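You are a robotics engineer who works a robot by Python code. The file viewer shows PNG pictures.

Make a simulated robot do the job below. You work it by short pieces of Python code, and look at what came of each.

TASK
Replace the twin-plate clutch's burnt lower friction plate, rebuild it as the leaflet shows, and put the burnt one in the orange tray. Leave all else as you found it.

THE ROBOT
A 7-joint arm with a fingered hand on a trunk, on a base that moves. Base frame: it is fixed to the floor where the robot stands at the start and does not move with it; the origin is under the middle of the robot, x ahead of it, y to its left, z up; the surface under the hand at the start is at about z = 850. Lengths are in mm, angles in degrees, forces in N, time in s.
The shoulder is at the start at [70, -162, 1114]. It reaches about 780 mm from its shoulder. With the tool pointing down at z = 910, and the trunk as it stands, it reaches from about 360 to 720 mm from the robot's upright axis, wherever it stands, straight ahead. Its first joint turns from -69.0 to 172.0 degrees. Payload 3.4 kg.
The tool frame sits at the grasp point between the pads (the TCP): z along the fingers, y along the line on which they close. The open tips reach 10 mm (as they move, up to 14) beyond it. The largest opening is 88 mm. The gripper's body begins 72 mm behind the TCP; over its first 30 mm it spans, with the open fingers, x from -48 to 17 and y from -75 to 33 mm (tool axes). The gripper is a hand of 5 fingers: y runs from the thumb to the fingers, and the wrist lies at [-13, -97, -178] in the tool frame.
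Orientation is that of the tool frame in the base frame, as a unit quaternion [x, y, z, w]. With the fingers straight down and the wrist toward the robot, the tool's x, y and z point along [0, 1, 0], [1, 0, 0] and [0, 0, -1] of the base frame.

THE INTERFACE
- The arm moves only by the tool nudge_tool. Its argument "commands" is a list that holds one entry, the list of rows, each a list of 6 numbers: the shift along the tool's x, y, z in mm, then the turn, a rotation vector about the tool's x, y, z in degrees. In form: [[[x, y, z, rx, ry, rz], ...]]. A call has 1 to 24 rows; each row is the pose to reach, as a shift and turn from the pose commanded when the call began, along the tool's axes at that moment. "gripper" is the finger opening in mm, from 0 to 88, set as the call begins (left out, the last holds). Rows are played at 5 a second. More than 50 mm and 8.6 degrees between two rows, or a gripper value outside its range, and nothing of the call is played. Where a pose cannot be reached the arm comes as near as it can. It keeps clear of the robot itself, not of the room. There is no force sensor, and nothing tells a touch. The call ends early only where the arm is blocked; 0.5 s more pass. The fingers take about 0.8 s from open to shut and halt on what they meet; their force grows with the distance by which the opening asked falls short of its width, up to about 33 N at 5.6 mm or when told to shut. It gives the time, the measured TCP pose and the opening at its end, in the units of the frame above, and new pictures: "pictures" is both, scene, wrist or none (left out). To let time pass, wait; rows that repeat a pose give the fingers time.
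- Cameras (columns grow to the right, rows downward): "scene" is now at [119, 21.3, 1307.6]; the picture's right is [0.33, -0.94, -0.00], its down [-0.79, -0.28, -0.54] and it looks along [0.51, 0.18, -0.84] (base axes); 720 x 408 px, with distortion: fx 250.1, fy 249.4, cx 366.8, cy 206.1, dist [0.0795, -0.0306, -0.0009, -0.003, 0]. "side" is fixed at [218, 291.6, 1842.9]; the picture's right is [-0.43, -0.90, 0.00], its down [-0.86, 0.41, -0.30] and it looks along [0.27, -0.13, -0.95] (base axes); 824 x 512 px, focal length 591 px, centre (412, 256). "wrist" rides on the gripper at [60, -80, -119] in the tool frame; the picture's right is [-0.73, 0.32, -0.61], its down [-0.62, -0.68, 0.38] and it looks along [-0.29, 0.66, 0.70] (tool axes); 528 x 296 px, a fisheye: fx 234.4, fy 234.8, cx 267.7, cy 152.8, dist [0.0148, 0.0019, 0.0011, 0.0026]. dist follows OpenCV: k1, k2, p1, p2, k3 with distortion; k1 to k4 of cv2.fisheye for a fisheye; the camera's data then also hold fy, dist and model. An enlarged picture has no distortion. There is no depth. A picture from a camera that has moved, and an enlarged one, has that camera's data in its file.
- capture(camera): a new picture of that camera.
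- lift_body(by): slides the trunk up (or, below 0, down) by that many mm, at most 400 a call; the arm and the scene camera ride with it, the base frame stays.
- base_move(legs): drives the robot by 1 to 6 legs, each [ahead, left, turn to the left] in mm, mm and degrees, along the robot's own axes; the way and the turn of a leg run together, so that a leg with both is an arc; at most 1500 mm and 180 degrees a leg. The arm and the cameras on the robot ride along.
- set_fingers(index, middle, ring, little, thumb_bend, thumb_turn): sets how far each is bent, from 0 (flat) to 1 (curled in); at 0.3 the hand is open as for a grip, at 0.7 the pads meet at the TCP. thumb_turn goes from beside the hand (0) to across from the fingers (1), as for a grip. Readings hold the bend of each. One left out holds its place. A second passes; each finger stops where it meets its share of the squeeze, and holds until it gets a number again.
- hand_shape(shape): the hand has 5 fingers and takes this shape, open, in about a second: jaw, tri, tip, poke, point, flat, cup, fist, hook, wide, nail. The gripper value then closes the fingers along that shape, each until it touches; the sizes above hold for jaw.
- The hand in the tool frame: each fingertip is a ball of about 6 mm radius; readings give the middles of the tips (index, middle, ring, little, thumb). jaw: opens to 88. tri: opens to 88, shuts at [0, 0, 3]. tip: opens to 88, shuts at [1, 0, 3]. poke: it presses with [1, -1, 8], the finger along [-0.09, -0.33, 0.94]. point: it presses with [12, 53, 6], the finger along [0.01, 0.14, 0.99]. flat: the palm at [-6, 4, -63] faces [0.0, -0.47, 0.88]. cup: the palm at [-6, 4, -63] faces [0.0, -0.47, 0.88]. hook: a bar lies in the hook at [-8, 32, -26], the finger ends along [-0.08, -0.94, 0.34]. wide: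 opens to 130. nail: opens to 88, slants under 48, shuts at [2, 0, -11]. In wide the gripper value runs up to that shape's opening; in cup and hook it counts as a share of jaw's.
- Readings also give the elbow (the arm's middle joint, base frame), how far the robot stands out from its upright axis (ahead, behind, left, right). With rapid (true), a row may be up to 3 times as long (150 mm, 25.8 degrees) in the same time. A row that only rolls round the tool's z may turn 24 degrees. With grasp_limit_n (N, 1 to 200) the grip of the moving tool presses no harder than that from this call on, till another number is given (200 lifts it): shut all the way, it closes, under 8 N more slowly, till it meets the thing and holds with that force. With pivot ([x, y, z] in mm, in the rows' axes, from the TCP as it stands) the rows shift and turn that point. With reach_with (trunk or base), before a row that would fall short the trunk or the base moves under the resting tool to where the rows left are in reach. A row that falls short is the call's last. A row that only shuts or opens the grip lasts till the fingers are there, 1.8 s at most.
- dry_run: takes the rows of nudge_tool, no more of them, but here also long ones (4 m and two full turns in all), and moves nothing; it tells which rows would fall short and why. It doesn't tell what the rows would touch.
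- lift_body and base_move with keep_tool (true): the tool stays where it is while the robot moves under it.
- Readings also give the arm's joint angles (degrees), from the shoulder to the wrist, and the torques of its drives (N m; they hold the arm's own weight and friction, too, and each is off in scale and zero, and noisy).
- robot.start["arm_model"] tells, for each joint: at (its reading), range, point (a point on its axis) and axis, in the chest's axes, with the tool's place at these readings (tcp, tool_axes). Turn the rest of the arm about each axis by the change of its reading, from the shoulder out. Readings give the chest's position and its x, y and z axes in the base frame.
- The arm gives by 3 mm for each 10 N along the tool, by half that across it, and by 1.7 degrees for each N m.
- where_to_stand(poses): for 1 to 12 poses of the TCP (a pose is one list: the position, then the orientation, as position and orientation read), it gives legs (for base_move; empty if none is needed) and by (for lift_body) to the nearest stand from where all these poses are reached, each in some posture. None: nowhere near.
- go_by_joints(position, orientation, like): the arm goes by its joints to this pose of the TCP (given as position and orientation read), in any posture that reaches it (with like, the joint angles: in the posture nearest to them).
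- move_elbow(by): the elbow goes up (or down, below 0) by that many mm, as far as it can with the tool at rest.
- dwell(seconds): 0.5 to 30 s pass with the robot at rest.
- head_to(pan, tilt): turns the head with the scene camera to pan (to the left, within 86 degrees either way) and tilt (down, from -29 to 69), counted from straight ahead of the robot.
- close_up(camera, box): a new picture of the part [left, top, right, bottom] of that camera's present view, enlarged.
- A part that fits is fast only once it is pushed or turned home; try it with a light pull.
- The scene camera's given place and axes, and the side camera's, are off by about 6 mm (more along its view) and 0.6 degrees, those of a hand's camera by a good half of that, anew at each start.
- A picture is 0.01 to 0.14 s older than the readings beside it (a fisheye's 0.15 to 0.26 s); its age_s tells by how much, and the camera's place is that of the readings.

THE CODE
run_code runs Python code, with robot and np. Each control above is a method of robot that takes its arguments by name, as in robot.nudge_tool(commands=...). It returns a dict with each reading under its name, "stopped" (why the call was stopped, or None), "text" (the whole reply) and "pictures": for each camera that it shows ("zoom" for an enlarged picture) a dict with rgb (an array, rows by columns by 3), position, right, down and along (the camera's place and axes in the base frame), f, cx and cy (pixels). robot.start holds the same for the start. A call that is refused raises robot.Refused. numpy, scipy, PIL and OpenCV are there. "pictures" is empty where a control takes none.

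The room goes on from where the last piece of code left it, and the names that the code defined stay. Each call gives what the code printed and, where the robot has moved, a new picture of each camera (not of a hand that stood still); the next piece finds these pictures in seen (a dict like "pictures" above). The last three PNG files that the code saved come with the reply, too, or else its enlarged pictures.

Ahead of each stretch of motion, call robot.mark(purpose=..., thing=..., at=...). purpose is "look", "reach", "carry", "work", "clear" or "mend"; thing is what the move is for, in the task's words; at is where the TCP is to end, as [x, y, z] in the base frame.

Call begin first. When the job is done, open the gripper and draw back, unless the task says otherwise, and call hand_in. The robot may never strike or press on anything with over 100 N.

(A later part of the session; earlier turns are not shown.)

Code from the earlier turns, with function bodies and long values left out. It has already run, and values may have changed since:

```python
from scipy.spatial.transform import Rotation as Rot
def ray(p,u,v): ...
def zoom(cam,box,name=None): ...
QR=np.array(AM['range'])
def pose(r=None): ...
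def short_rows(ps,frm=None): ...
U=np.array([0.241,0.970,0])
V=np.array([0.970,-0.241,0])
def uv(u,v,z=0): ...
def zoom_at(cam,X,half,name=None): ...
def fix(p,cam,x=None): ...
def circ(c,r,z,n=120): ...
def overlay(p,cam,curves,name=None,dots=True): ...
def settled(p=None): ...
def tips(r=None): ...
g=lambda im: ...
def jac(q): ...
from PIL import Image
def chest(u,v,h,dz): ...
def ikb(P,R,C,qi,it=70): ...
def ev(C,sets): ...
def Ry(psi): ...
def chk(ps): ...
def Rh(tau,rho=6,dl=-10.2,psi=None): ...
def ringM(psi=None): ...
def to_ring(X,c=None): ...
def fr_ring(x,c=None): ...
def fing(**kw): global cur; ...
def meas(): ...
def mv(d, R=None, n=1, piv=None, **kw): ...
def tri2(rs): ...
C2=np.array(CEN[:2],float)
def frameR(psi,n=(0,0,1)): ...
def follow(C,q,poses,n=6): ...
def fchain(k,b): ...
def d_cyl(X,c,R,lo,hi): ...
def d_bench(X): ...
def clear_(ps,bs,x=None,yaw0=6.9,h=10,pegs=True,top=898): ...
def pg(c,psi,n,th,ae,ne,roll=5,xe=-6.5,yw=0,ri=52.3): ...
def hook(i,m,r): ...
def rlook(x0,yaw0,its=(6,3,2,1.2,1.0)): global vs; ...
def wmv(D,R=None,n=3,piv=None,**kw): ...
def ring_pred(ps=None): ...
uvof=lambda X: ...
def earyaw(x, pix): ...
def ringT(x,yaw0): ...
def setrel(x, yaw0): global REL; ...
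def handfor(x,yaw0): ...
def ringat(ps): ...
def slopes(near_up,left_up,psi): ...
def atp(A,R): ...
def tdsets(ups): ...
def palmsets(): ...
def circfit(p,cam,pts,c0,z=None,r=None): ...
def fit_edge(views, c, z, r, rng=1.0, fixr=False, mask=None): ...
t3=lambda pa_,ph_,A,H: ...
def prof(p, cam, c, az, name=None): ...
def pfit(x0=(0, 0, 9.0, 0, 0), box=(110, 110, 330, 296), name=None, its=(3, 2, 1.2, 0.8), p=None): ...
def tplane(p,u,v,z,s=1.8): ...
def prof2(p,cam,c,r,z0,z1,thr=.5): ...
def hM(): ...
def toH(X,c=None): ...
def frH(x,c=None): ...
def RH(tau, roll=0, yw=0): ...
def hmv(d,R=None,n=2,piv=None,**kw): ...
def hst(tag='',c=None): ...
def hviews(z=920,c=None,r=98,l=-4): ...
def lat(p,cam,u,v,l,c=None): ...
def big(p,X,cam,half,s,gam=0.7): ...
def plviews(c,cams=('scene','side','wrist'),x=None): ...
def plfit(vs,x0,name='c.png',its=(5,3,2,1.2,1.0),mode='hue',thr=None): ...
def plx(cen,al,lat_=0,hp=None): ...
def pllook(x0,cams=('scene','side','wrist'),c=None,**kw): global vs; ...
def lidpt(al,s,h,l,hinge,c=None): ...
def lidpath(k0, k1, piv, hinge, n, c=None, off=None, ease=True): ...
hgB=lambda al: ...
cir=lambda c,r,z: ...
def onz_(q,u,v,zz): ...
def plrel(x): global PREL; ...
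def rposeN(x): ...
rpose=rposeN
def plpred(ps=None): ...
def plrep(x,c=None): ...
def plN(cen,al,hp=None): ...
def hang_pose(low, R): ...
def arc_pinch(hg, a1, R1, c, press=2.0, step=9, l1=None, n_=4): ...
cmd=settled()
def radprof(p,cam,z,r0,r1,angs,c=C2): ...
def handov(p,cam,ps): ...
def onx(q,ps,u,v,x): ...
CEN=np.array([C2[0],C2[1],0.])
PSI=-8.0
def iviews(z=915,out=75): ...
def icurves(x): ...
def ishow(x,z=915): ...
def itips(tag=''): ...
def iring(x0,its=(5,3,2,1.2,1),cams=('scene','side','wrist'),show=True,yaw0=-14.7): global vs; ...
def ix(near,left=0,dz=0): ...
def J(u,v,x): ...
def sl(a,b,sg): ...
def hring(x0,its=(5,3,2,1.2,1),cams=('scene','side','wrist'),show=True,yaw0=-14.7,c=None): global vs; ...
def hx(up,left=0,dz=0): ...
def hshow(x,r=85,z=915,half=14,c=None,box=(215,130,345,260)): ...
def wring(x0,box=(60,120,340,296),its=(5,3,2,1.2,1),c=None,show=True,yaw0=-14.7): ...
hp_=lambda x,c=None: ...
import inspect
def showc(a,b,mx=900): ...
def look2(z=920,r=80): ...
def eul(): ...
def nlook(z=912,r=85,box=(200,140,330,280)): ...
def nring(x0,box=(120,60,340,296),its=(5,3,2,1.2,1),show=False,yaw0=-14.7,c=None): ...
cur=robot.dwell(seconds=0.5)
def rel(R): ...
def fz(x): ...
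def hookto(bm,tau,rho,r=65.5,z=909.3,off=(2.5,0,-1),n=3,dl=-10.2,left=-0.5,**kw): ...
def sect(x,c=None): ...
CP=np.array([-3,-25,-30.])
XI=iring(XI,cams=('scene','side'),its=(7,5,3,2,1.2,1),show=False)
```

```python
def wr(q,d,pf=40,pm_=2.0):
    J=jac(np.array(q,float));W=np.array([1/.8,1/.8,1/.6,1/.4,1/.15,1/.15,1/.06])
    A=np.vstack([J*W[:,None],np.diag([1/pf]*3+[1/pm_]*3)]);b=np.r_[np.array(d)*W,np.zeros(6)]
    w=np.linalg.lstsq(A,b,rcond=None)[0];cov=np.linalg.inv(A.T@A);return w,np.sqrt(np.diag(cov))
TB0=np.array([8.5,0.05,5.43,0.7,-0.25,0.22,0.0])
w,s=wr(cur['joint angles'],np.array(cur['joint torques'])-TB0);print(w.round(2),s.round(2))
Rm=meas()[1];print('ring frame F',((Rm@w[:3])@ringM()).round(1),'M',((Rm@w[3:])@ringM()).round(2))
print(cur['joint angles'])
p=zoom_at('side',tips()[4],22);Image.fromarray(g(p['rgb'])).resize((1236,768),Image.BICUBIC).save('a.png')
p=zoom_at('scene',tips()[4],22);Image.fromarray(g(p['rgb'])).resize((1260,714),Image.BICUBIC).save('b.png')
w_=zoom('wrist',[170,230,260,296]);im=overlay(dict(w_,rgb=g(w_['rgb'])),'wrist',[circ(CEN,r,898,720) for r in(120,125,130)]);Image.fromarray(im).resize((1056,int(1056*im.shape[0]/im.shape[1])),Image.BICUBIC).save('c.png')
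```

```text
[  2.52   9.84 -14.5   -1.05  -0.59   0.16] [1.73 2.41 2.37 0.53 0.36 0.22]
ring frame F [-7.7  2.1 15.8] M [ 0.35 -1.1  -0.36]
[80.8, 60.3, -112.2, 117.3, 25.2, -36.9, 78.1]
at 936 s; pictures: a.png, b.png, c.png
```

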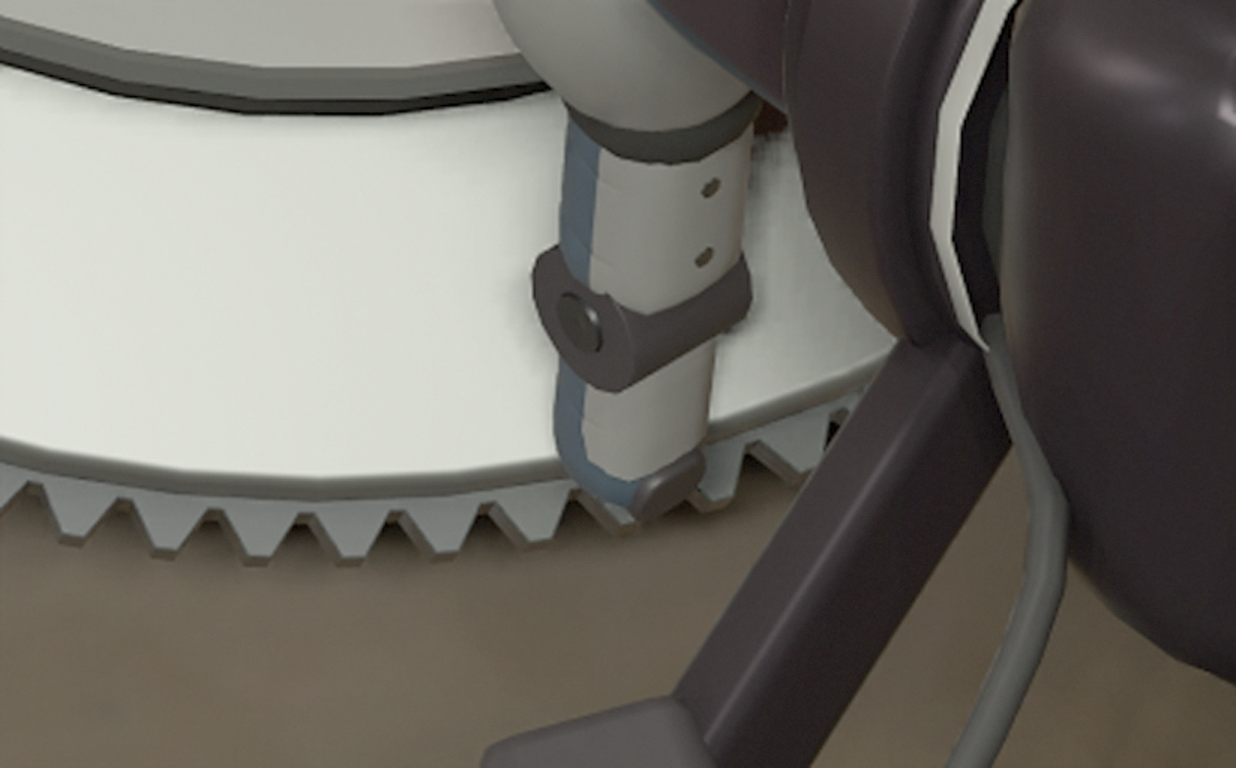

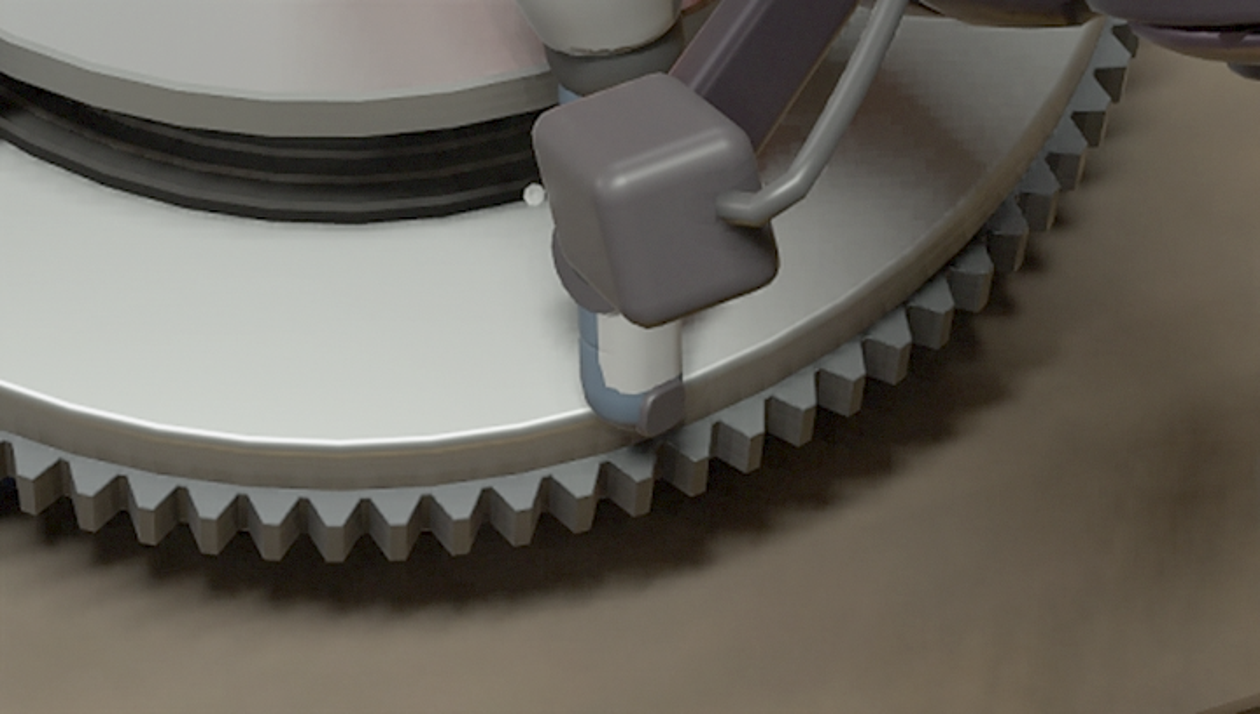

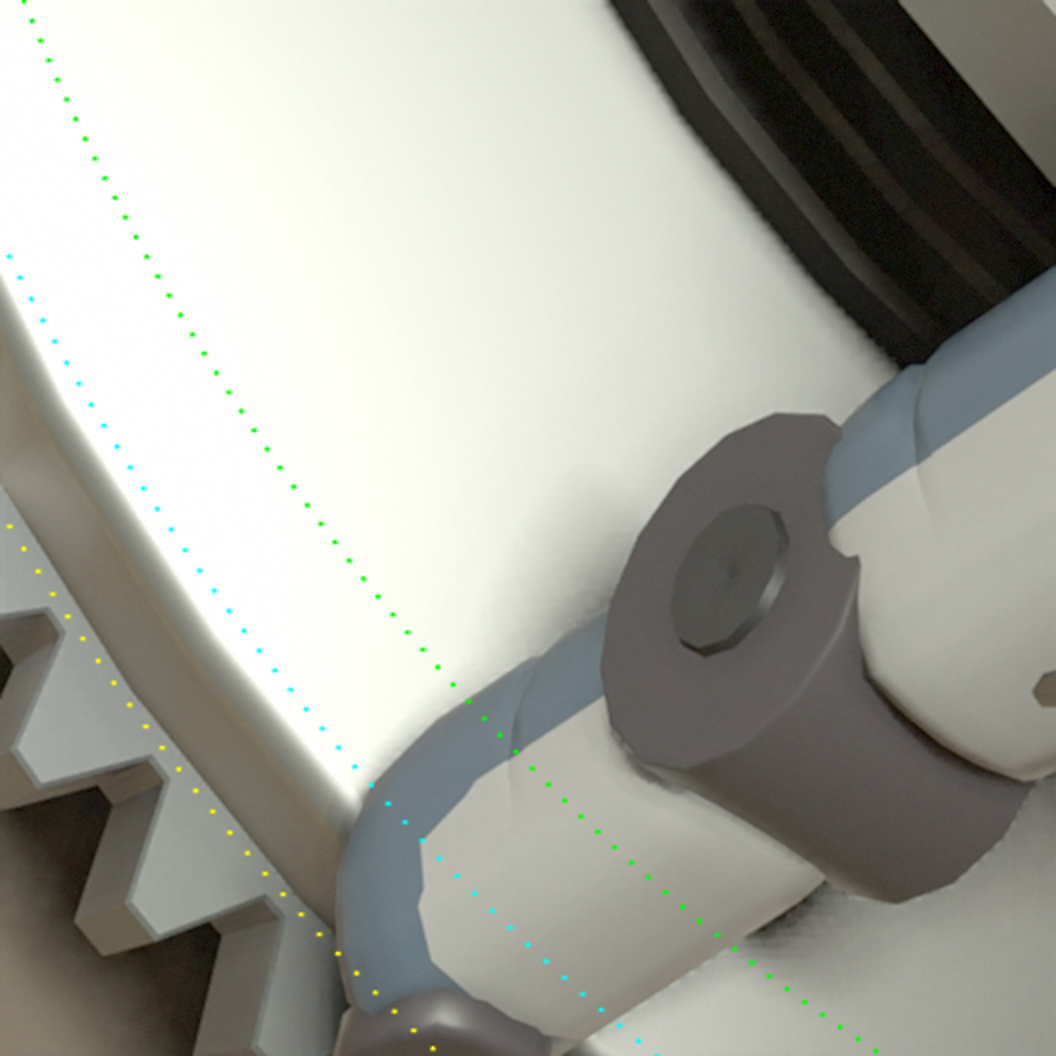

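```python
ps1=zoom_at('side',tips()[4],22);ps2=zoom_at('scene',tips()[4],22)
print(ps1['rgb'].shape,ps2['rgb'].shape,w_['rgb'].shape)
r1=ray(fix(ps1,'side'),628/1236*ps1['rgb'].shape[1],455/768*ps1['rgb'].shape[0]);r2=ray(fix(ps2,'scene'),632/1.75,385/1.75);r3=ray(fix(w_,'wrist'),480/2,895/2)
for rr in([r1,r2],[r1,r3],[r2,r3],[r1,r2,r3]):
    X,e=tri2(rr);print(to_ring(X).round(1),np.round(e,1))
print(to_ring(tips()[4]).round(1), settled()[0],pose()[0],cmd[0])
pm,Rm=meas();print('wrist cam',robot.capture(camera='wrist')['pictures']['wrist'].get('age_s'))
XW=nring(XI,its=(5,3,2,1.2,1),show=True)
```

```text
(512, 824, 3) (411, 720, 3) (528, 528, 3)
[126.1  12.7 904. ] [0.3 0.3]
[127.   12.6 909.6] [0.7 0.7]
[126.   11.8 904.1] [1.2 1.2]
[126.3  12.3 905.1] [0.3 1.  1.3]
[122.6   9.6 897.5] [342.5  166.9  897.22] [342.5 168.  894.9] [346.26 166.97 900.1 ]
wrist cam 0.204
 wrist: c [  0.5  -1.6 911.3] near up 5.9 left up 1.4 269 0.17 tips r,h [[68.8, -2.8], [65.7, -3.6], [67.5, -3.2], [120.5, -26.5]]
at 936 s; pictures: c.png
```

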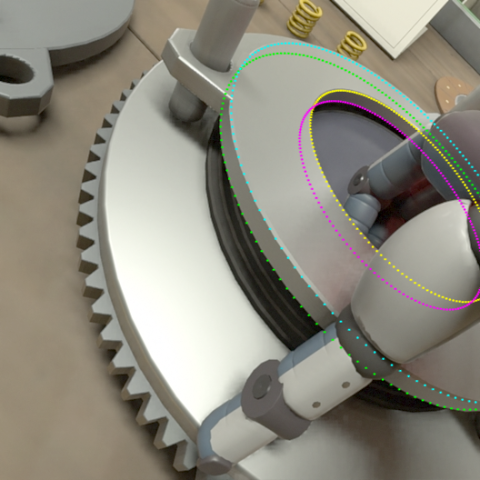

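```python
BP=np.array([-8,-13,-25.])
mv([1,0,-3.5],Rh(7,9.0),n=5,piv=BP);t_=itips('back')
mv([-5.5,0,0],n=2);t_=itips('in')
XI=iring(XI,cams=('scene','side'),its=(7,5,3,2,1.2,1),show=False);XW=nring(XI,its=(5,3,2,1.2,1));va,vb=nlook(918,box=(160,165,320,296));sect(XI)
def force(tb=TB0):
    w,s=wr(cur['joint angles'],np.array(cur['joint torques'])-tb);Rm=meas()[1];print(' F',((Rm@w[:3])@ringM()).round(1),'M',((Rm@w[3:])@ringM()).round(2))
force(np.array([9.6,-1.0,5.45,0.3,-0.15,0.25,0]))
```

```text
back t 938.0 tau/rho/dl [  6.6   9.2 -10.1] err [ 0.4  2.4 -3. ] bend [0.85, 0.85, 0.85, 0.0, 0.0, 1.0] tq [18.93, 0.14, 11.61, -1.68, -1.28, 1.01, -0.04]
   tips [[68.4, 10.9, 915.8], [66.3, -0.7, 913.1], [67.4, -12.7, 913.0], [125.4, 5.6, 907.0]] tool [[3.9, -13.3, -23.7], [-8.2, -13.0, -23.2], [-19.7, -16.2, -24.9], [6.0, -69.4, -9.5]]
in t 938.7 tau/rho/dl [  6.4   9.3 -10. ] err [ 5.9  1.8 -2.2] bend [0.86, 0.85, 0.85, 0.0, 0.0, 1.0] tq [19.52, -1.31, 13.72, -3.4, -1.95, 1.34, 0.01]
   tips [[68.4, 10.3, 916.5], [66.3, -1.3, 913.9], [67.5, -13.3, 913.7], [125.4, 5.0, 907.6]] tool [[3.9, -13.3, -23.7], [-8.2, -13.0, -23.2], [-19.7, -16.2, -24.9], [6.0, -69.4, -9.5]]
 ring c [  0.5   0.9 913. ] near up 6.1 left up 0.8 871 0.19 tips r,h [[68.5, -3.8], [65.6, -6.1], [68.2, -6.2], [123.7, -18.7]]
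 wrist: c [  0.9  -0.3 912.2] near up 6.4 left up 1.0 198 0.1 tips r,h [[67.8, -3.4], [64.5, -5.6], [67.0, -5.7], [122.6, -18.6]]
 corner/edges in tool [[5.9, -40.4, -35.5], [4.9, -4.0, -27.3], [-8.1, -7.4, -29.2], [-22.1, -7.6, -31.3]] centre [-16.4  52.1 -29.2] normal [ 0.15  0.02 -0.99]
 F [-14.8  -0.9  14. ] M [0.33 0.43 0.18]
at 939 s; pictures: scene, wrist, side, a.png, b.png
```

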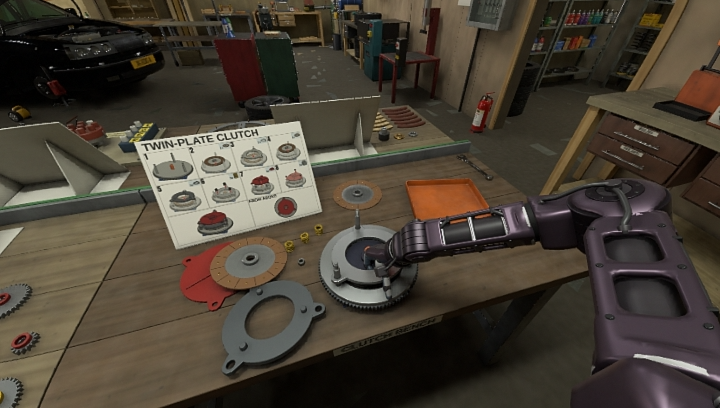

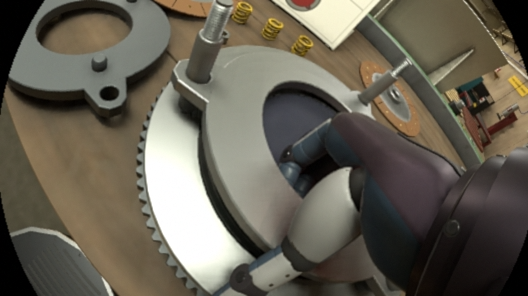

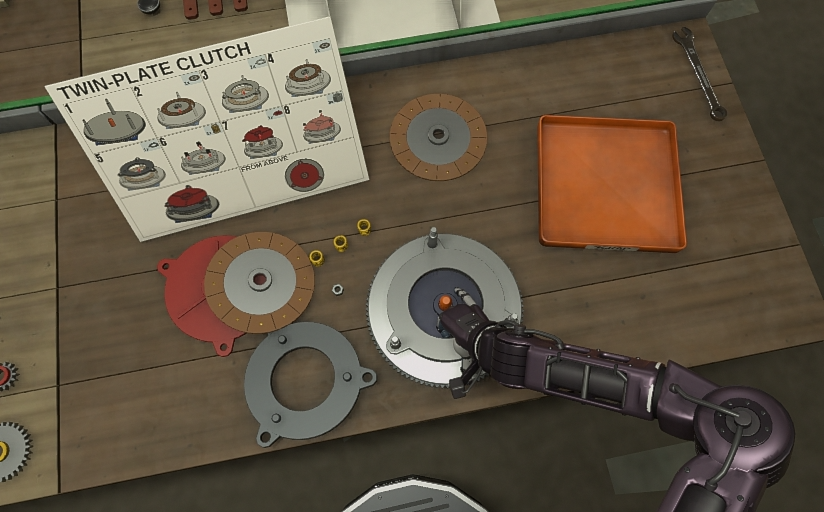

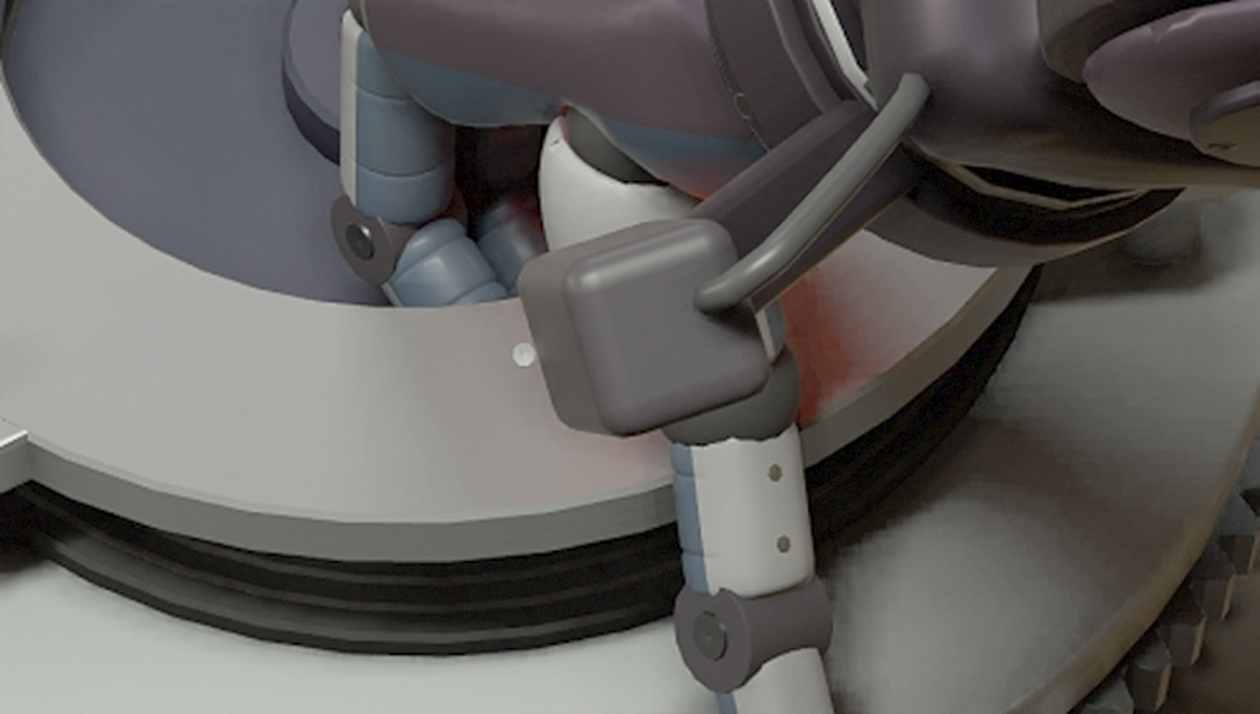

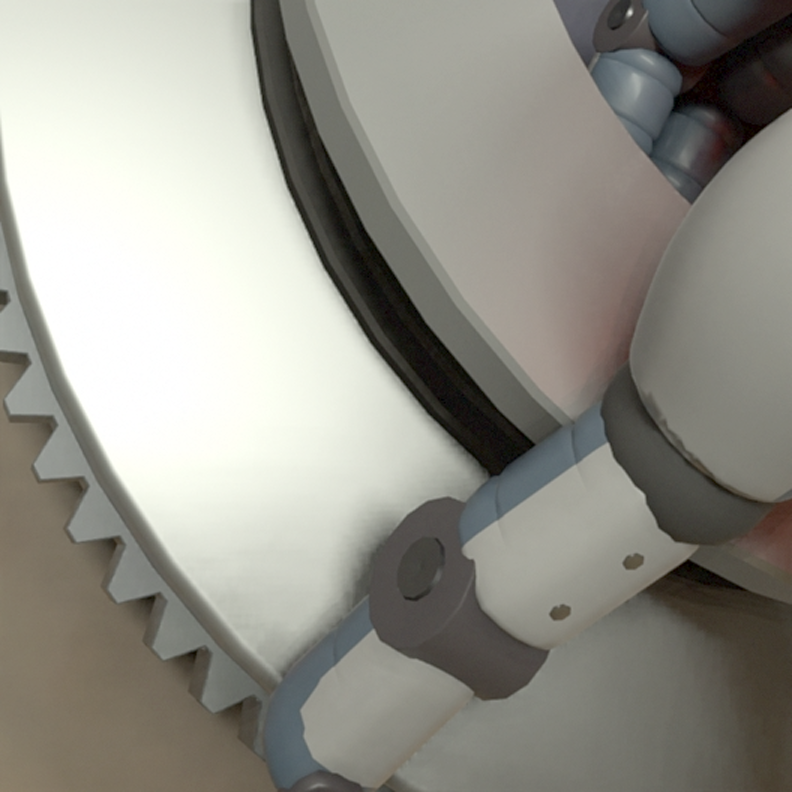

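```python
CP=np.array([3,-40.5,-35.5])
mv([2.5,0,0],Rh(-0.5,9.0),n=4,piv=CP);t_=itips('lever3')
XI=iring(XI,cams=('scene','side'),its=(7,5,3,2,1.2,1),show=False);XW=nring(XI,its=(5,3,2,1.2,1));va,vb=nlook(918,box=(160,165,320,296));sect(XI)
force(np.array([9.0,-0.6,5.45,0.5,-0.2,0.25,0]))
```

```text
lever3 t 939.9 tau/rho/dl [ 0.8  9.3 -9.3] err [ 6.2  1.7 -4.5] bend [0.85, 0.84, 0.84, 0.0, 0.0, 0.97] tq [21.39, 0.49, 15.97, -3.19, -3.27, 1.19, -0.49]
   tips [[67.6, 11.4, 914.8], [67.2, -0.8, 913.7], [67.7, -13.3, 913.4], [116.1, -4.2, 897.6]] tool [[4.2, -11.9, -20.3], [-7.9, -13.4, -21.2], [-20.1, -15.9, -22.9], [-6.0, -62.4, -5.2]]
 ring c [  0.6   0.8 913.1] near up 6.1 left up 0.8 838 0.18 tips r,h [[67.7, -5.6], [66.3, -6.5], [68.2, -6.7], [113.3, -27.7]]
 wrist: c [  2.1  -0.8 912. ] near up 6.5 left up 0.6 205 0.09 tips r,h [[66.8, -4.2], [65.1, -5.1], [66.8, -5.3], [111.9, -26.6]]
 corner/edges in tool [[5.8, -38.7, -36.7], [4.9, -3.1, -24.9], [-8.1, -6.5, -27.0], [-22.0, -6.7, -28.9]] centre [-17.   52.6 -21.3] normal [ 0.13  0.12 -0.98]
 F [-13.3  -4.8  19.2] M [ 0.11 -0.55  0.6 ]
at 940 s; pictures: scene, wrist, side, a.png, b.png
```

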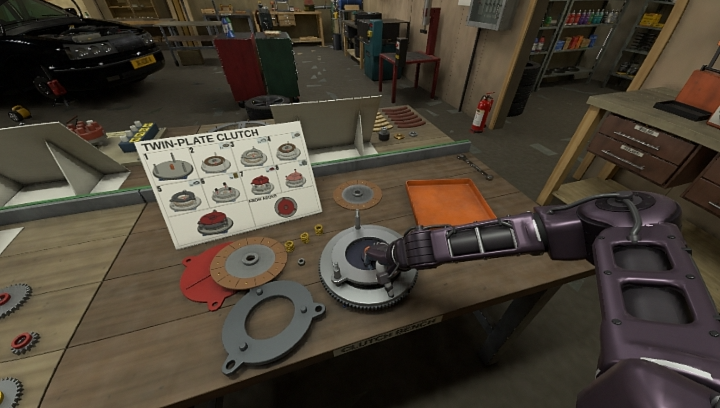

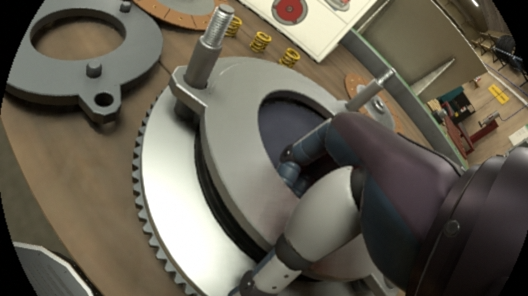

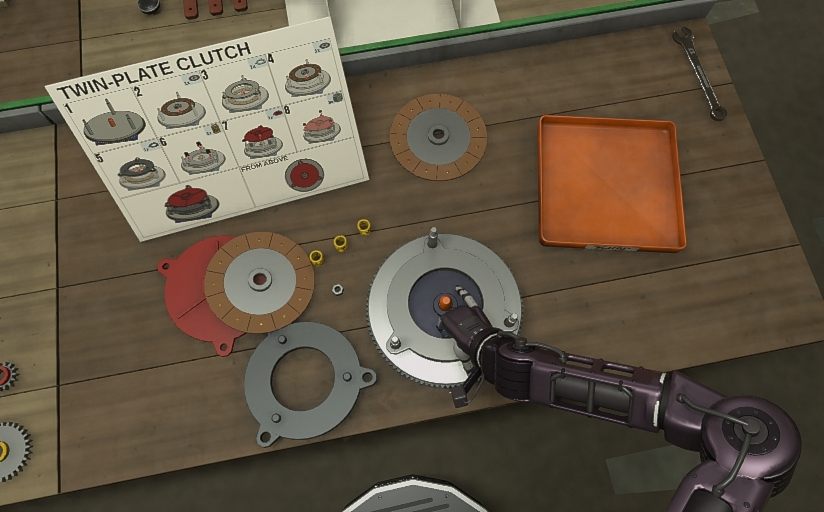

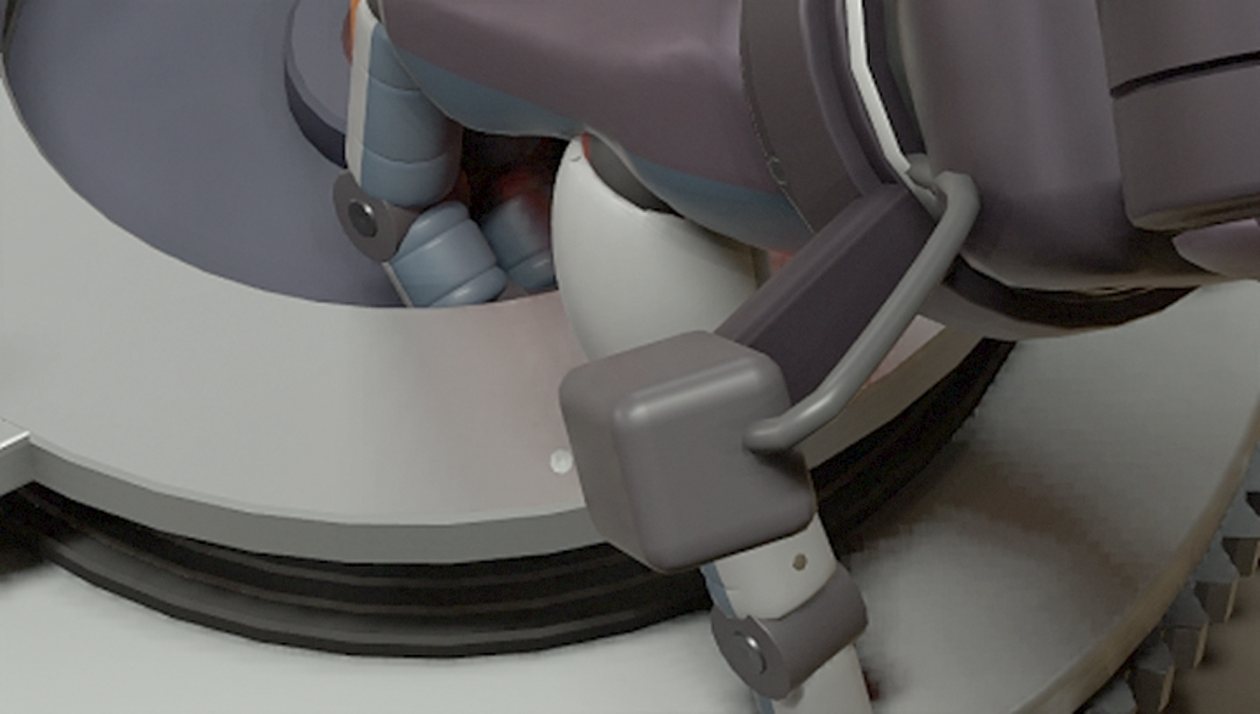

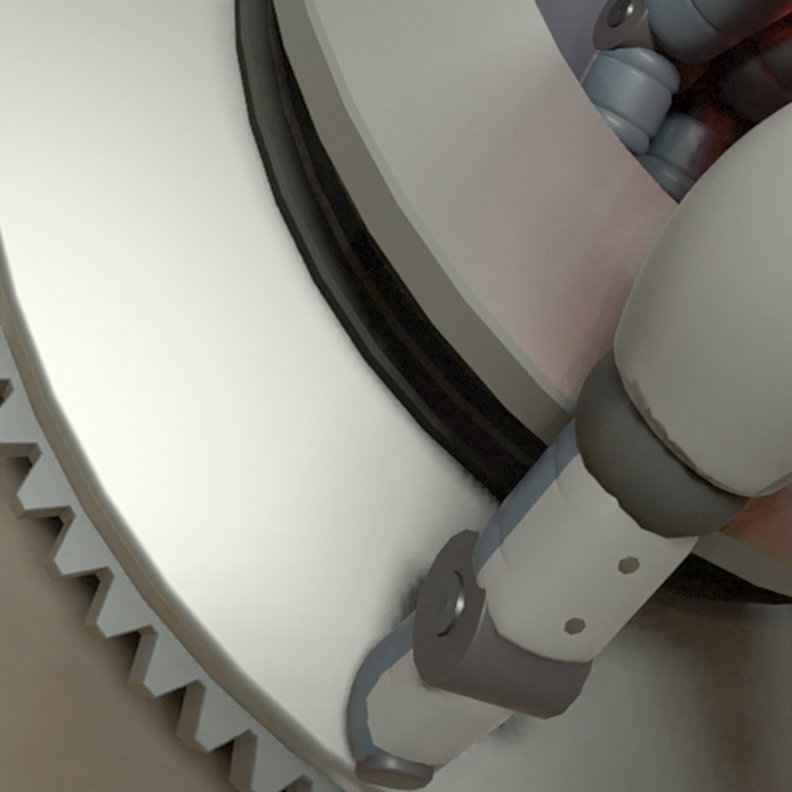

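```python
X0=fr_ring([118,-2,906])
ps1=zoom_at('side',X0,22);Image.fromarray(g(ps1['rgb'])).resize((1236,768),Image.BICUBIC).save('a.png')
ps2=zoom_at('scene',X0,16);Image.fromarray(g(ps2['rgb'])).resize((1260,714),Image.BICUBIC).save('b.png')
w_=zoom('wrist',[195,230,261,296]);Image.fromarray(g(w_['rgb'])).resize((1056,1056),Image.BICUBIC).save('c.png')
```

```text
at 940 s; pictures: a.png, b.png, c.png
```

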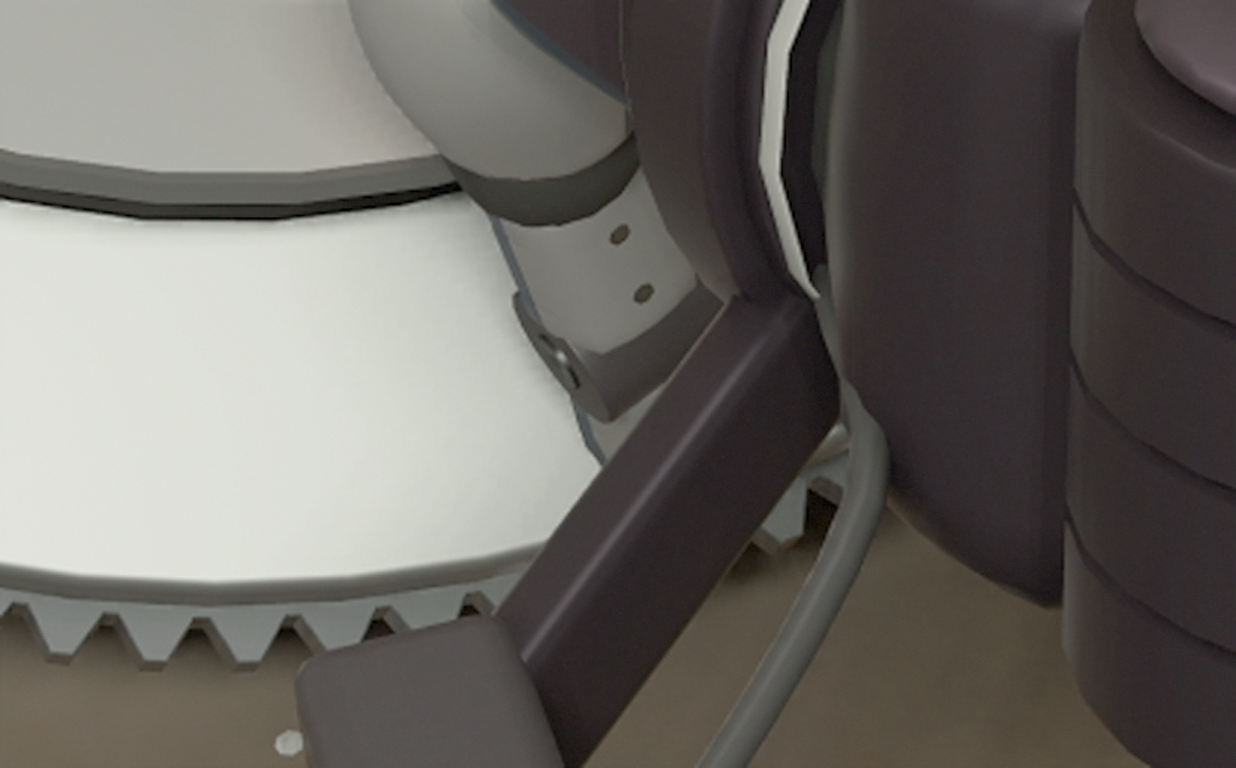

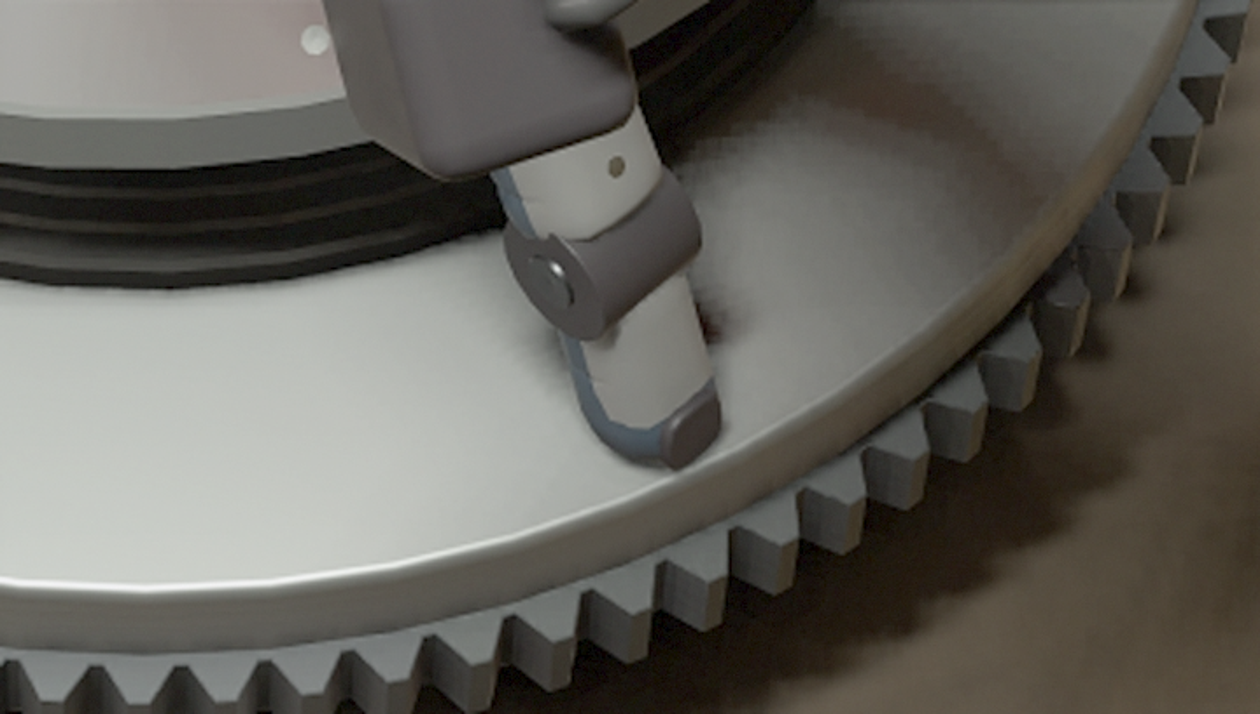

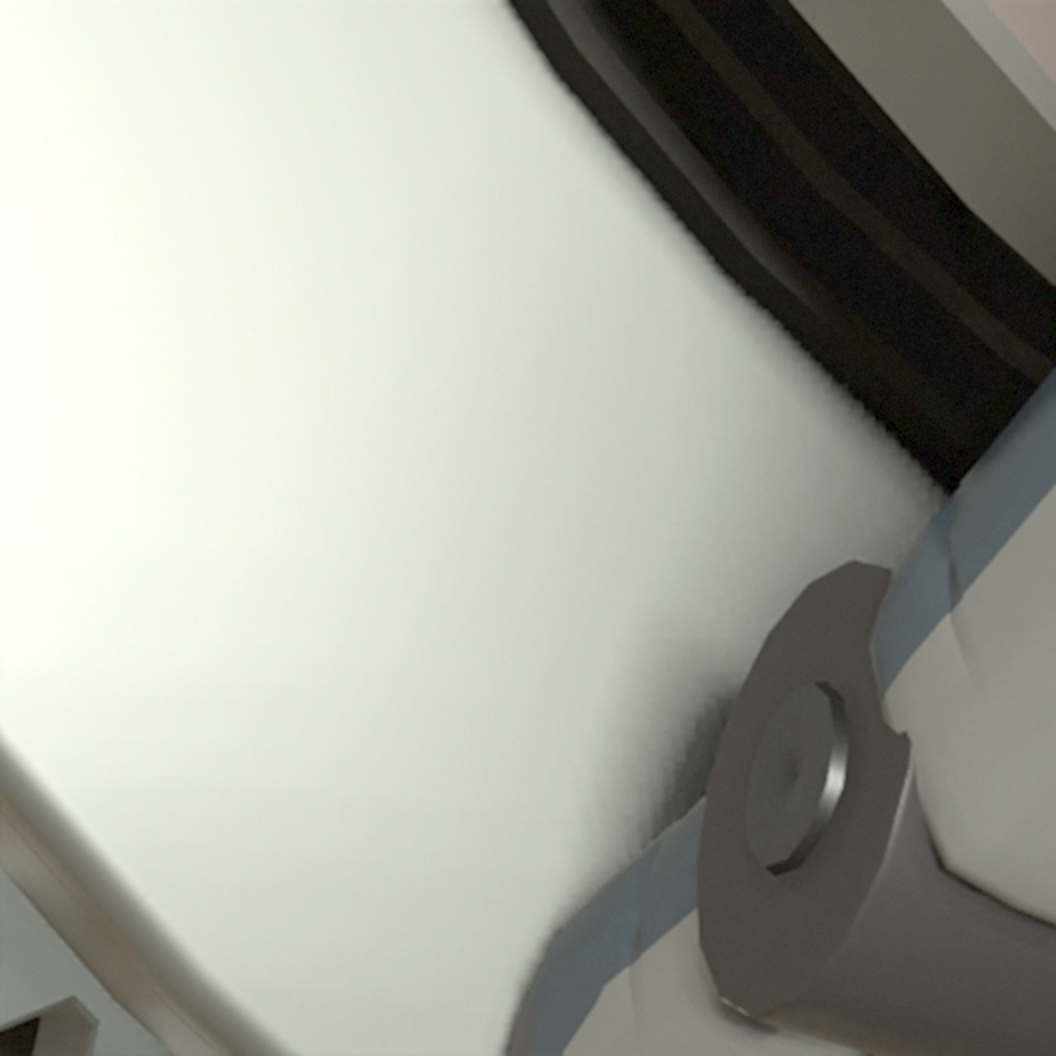

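```python
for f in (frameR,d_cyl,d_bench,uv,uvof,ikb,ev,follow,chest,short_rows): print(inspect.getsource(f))
print(U,V,uvof(C2))
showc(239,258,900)
```

```text
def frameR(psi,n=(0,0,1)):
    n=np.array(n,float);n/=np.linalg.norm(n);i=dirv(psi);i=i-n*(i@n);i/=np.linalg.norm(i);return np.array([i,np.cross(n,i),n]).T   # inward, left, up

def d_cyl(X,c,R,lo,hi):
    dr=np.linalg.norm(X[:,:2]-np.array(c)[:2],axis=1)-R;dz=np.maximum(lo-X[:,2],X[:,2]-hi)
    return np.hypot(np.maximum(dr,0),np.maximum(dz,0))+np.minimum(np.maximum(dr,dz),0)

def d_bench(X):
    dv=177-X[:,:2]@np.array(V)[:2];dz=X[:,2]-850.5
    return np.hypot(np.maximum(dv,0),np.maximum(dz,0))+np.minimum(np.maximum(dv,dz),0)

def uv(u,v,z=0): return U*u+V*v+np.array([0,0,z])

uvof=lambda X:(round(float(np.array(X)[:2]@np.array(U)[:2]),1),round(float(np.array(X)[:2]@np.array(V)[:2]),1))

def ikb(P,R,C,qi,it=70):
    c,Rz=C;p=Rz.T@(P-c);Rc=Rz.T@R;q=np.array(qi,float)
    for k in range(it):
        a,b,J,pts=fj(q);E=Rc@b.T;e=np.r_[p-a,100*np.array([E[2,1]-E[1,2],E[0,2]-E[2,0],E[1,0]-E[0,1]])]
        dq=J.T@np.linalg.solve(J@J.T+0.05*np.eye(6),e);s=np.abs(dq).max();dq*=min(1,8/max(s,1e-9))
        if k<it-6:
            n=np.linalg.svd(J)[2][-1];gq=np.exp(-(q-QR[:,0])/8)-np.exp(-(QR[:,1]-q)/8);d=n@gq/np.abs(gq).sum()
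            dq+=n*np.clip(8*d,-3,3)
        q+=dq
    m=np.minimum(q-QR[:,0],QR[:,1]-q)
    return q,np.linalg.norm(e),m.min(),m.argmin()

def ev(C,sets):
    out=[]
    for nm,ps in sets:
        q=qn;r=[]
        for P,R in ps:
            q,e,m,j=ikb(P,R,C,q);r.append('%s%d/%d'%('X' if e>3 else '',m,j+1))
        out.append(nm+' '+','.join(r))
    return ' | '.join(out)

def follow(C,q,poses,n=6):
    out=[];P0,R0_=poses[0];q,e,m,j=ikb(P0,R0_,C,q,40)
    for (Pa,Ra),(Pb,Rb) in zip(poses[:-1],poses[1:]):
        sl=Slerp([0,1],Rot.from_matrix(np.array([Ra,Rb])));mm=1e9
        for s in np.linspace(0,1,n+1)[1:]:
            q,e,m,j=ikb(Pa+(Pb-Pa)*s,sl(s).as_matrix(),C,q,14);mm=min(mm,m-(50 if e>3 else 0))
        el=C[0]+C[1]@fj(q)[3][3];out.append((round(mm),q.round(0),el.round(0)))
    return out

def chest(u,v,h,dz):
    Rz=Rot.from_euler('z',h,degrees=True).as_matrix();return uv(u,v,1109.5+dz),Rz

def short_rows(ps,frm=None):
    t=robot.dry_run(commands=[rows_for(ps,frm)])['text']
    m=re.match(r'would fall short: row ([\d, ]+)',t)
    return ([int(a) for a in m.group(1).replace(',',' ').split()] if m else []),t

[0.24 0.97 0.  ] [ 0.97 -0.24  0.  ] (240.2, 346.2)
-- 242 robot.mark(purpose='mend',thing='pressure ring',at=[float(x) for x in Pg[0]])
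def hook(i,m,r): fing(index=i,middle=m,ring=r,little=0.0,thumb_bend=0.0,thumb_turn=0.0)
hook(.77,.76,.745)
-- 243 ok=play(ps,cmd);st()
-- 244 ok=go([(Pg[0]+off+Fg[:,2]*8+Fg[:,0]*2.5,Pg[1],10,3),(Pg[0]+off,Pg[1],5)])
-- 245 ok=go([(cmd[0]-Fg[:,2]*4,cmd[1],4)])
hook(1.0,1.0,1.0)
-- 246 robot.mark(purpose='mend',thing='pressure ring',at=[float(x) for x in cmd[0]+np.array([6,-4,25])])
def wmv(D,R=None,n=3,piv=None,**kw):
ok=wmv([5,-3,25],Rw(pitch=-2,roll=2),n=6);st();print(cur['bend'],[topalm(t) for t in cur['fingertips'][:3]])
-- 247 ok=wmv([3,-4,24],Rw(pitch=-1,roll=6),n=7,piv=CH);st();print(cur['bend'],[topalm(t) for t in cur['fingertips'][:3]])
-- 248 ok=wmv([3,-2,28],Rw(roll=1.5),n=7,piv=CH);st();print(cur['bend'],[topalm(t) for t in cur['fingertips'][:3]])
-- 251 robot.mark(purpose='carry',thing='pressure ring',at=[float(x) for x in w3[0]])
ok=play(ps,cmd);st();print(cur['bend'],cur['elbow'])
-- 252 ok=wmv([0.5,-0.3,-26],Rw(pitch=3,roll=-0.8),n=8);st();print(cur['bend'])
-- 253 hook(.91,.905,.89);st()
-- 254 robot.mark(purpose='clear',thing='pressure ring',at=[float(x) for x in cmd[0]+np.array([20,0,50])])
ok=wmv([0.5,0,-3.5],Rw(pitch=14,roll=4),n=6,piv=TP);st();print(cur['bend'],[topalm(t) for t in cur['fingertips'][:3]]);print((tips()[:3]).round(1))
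at 940 s; pictures: none, as the robot has not moved
```

```python
cc,RR=rpose(ix(5.0));nn=RR[:,2]
qn=np.array(cur['joint angles'],float)
Cnow=(np.array(cur['chest position']),np.array(cur['chest axes']).T)
print(uvof(cur['chest position']),QR.T)
for th,b,ae,ne in((-20,.83,15,37),(0,.88,12,33.5),(20,.94,8,29),(30,.97,6.5,27.5),(38,.99,5.5,26),(45,.97,6.5,28)):
    P_=pg(cc,PSI,nn,th,ae,ne,roll=3,yw=6,ri=60)
    print(th,b,'tcp',to_ring(P_[0]).round(0),clear_(P_,(b,b,b),top=902),'cam',uvof(P_[0]+P_[1]@[60,-80,-119]),round((P_[0]+P_[1]@[60,-80,-119])[2]),'wrist',uvof(P_[0]+P_[1]@[-13,-97,-178]),round((P_[0]+P_[1]@[-13,-97,-178])[2]))
    q,e,m,j=ikb(P_[0],P_[1],Cnow,qn);print('    ik',q.round(0),round(e,1),round(m),j+1,chk([P_]))
print([ (b,[fchain(k,b)[2:,1:].round(0).tolist() for k in 'im']) for b in (.9,.95,1.0)])
```

```text
(397.0, -190.8) [[ -66.  -23. -147.    2. -164.  -81. -172.]
 [ 170.  147.  147.  144.  164.   81.  172.]]
-20 0.83 tcp [ 59.   8. 894.] {'fly:m1': 4.4, 'bench:m1': 51.9, 'stud:palm': 41.7, 'plate:m1': 0.4} cam (276.4, 191.4) 1012 wrist (197.5, 187.1) 1065
    ik [  76.   59. -104.  119.   30.  -49.   75.] 0.0 25 4 ok
0 0.88 tcp [ 49.   9. 892.] {'fly:i1': 5.6, 'bench:i1': 53.1, 'stud:palm': 42.5, 'plate:i1': 1.6} cam (273.9, 168.1) 974 wrist (191.9, 145.4) 1017
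    ik [ 55.  62. -92. 121.  -8. -48.  93.] 0.0 23 4 ok
20 0.94 tcp [ 36.  10. 894.] {'fly:r1': 4.8, 'bench:r1': 52.3, 'stud:palm': 42.9, 'plate:r1': 0.8} cam (275.2, 161.1) 930 wrist (191.4, 124.6) 957
    ik [ 22.  56. -62. 115. -44. -43. 103.] 0.0 29 4 ok
30 0.97 tcp [ 30.  11. 898.] {'fly:r1': 5.1, 'bench:cam': 39.4, 'stud:palm': 43.1, 'plate:r1': 1.1} cam (276.9, 162.9) 909 wrist (192.7, 121.7) 927
    ik [  6.  47. -43. 110. -66. -34. 110.] 0.0 34 4 ok
38 0.99 tcp [ 26.  11. 902.] {'fly:palm': -3.0, 'bench:cam': 21.5, 'stud:palm': 43.4, 'plate:r1': 0.9} cam (278.8, 167.0) 893 wrist (194.5, 123.3) 902
    ik [  1.  39. -34. 105. -89. -30. 125.] 0.0 39 4 ok
45 0.97 tcp [ 27.  10. 907.] {'fly:palm': -6.9, 'bench:cam': 8.8, 'stud:palm': 44.2, 'plate:r1': 1.0} cam (279.9, 168.9) 881 wrist (195.9, 123.9) 883
    ik [   4.   40.  -41.  100. -101.  -40.  138.] 0.0 34 7 ok
[(0.9, [[[12.0, 39.0], [-2.0, 37.0]], [[14.0, 38.0], [1.0, 35.0]]]), (0.95, [[[7.0, 35.0], [-6.0, 29.0]], [[9.0, 34.0], [-3.0, 27.0]]]), (1.0, [[[3.0, 31.0], [-7.0, 22.0]], [[5.0, 29.0], [-4.0, 19.0]]])]
at 940 s; pictures: scene, wrist, side
```

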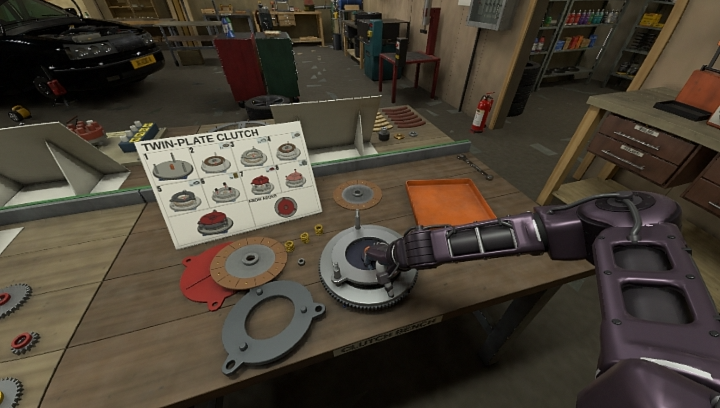

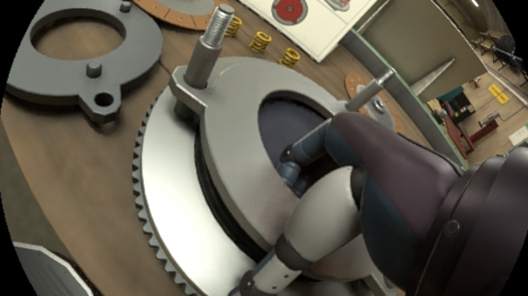

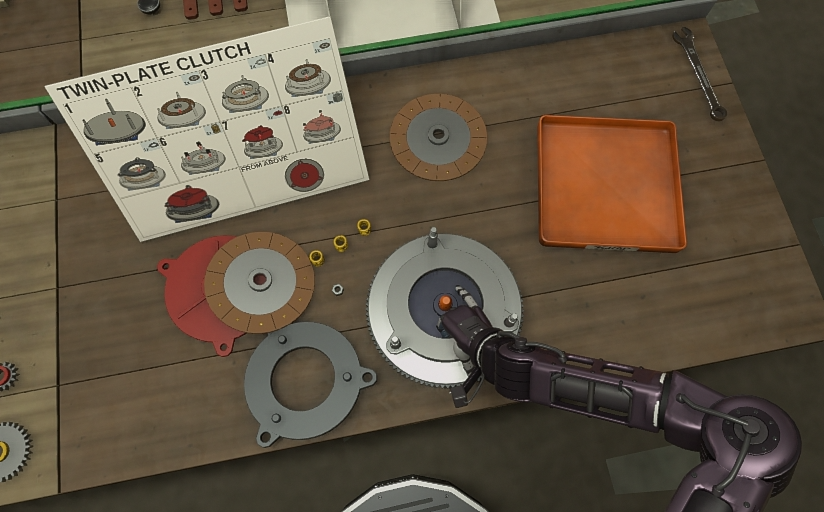

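```python
def pgi(th,ae,ne,roll,yw,tilt=5.2,dz=0,dr=0):
    cc,RR=rpose(ix(tilt,0,dz));P_=pg(cc+[0,0,0],PSI,RR[:,2],th,ae,ne,roll=roll,yw=yw,ri=60,xe=-7.5);return (P_[0]+ringM()@[dr,0,0],P_[1])
W_=[pgi(-30,9,38,8.5,10),pgi(-15,11,35,6,9,dr=1),pgi(0,12.5,32.7,4,8,dr=2),pgi(20,9,29,0,7,dr=2),pgi(32,6.5,27,-2,6,dr=2)]
print(to_ring(cmd[0]).round(1),[to_ring(w[0]).round(1) for w in W_]);print([Rot.from_matrix(Ry(PSI).T@w[1]).as_euler('XYZ',degrees=True).round(1) for w in W_])
print(follow(Cnow,qn,[cmd]+W_))
robot.mark(purpose='mend',thing='intermediate ring: change to the palm grip',at=[float(x) for x in W_[-1][0]])
mv([5,0,-3],Rh(7,9.0),n=4,piv=BP);t_=itips('back')
fing(thumb_bend=0.0,thumb_turn=0.0);t_=itips('aside')
XI=iring(XI,cams=('scene','side'),its=(7,5,3,2,1.2,1),show=False);va,vb=nlook(918,box=(190,120,350,270));sect(XI);force(np.array([9.6,-1.0,5.45,0.3,-0.15,0.25,0]))
```

```text
[ 49.3  10.8 898.7] [array([ 58.8,  11.9, 893. ]), array([ 55.9,  11.4, 892. ]), array([ 51.8,  11. , 892. ]), array([ 39. ,  10.6, 894.2]), array([ 31.4,  10.3, 898.7])]
[array([  8.6,   8. , -10.4]), array([-6.9,  7.8, -7.5]), array([-22.3,   7.3,  -5.2]), array([-42.7,   5.2,  -4.7]), array([-54.8,   4.2,  -4.7])]
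[(31, array([  78.,   57., -103.,  110.,   57.,  -44.,   54.]), array([  65.,  -21., 1167.])), (26, array([ 67.,  62., -96., 118.,  25., -43.,  74.]), array([  35.,  -27., 1142.])), (23, array([ 52.,  63., -88., 121.,  -7., -45.,  90.]), array([   9.,  -25., 1109.])), (23, array([ 28.,  58., -70., 116., -45., -45., 104.]), array([ -23.,   -3., 1051.])), (29, array([  6.,  46., -43., 109., -71., -34., 109.]), array([-65.,  45., 987.]))]
back t 941.1 tau/rho/dl [  6.5   9.5 -10.2] err [-0.1  0.5 -2.5] bend [0.86, 0.85, 0.85, 0.0, 0.02, 0.87] tq [19.02, 0.95, 11.82, -1.2, -0.92, 1.1, 0.02]
   tips [[67.4, 9.2, 917.9], [67.5, -2.9, 914.3], [67.9, -15.9, 915.7], [125.5, 7.8, 908.6]] tool [[4.3, -12.5, -24.7], [-8.1, -14.4, -23.2], [-20.4, -17.2, -26.7], [10.4, -69.0, -9.3]]
942.5 bend [0.84, 0.84, 0.84, 0.0, 0.0, 0.55] tips [[3.8, -10.9, -21.2], [-7.9, -13.5, -21.1], [-20.3, -16.2, -22.5], [54.5, -65.9, -25.4]] None
aside t 942.5 tau/rho/dl [  6.5   9.5 -10.3] err [-0.   0.8 -1.3] bend [0.84, 0.84, 0.84, 0.0, 0.0, 0.55] tq [16.48, 0.01, 10.9, -1.39, -0.9, 0.95, 0.07]
   tips [[66.3, 9.9, 915.5], [67.0, -1.9, 913.5], [67.5, -14.6, 912.8], [127.8, 48.8, 933.3]] tool [[3.8, -10.9, -21.2], [-7.9, -13.5, -21.1], [-20.3, -16.2, -22.5], [54.5, -65.9, -25.4]]
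 ring c [  0.6   0.8 913. ] near up 6.1 left up 0.8 861 0.19 tips r,h [[66.2, -4.6], [66.2, -6.5], [68.3, -7.0], [137.3, 6.0]]
 corner/edges in tool [[6.0, -40.4, -33.8], [4.9, -4.1, -25.6], [-7.9, -7.3, -27.6], [-22.1, -7.5, -29.7]] centre [-15.9  52.2 -27.6] normal [ 0.15  0.02 -0.99]
 F [-5.4 -3.6 14. ] M [-0.15  0.47  0.25]
at 942 s; pictures: scene, wrist, side, a.png, b.png
```

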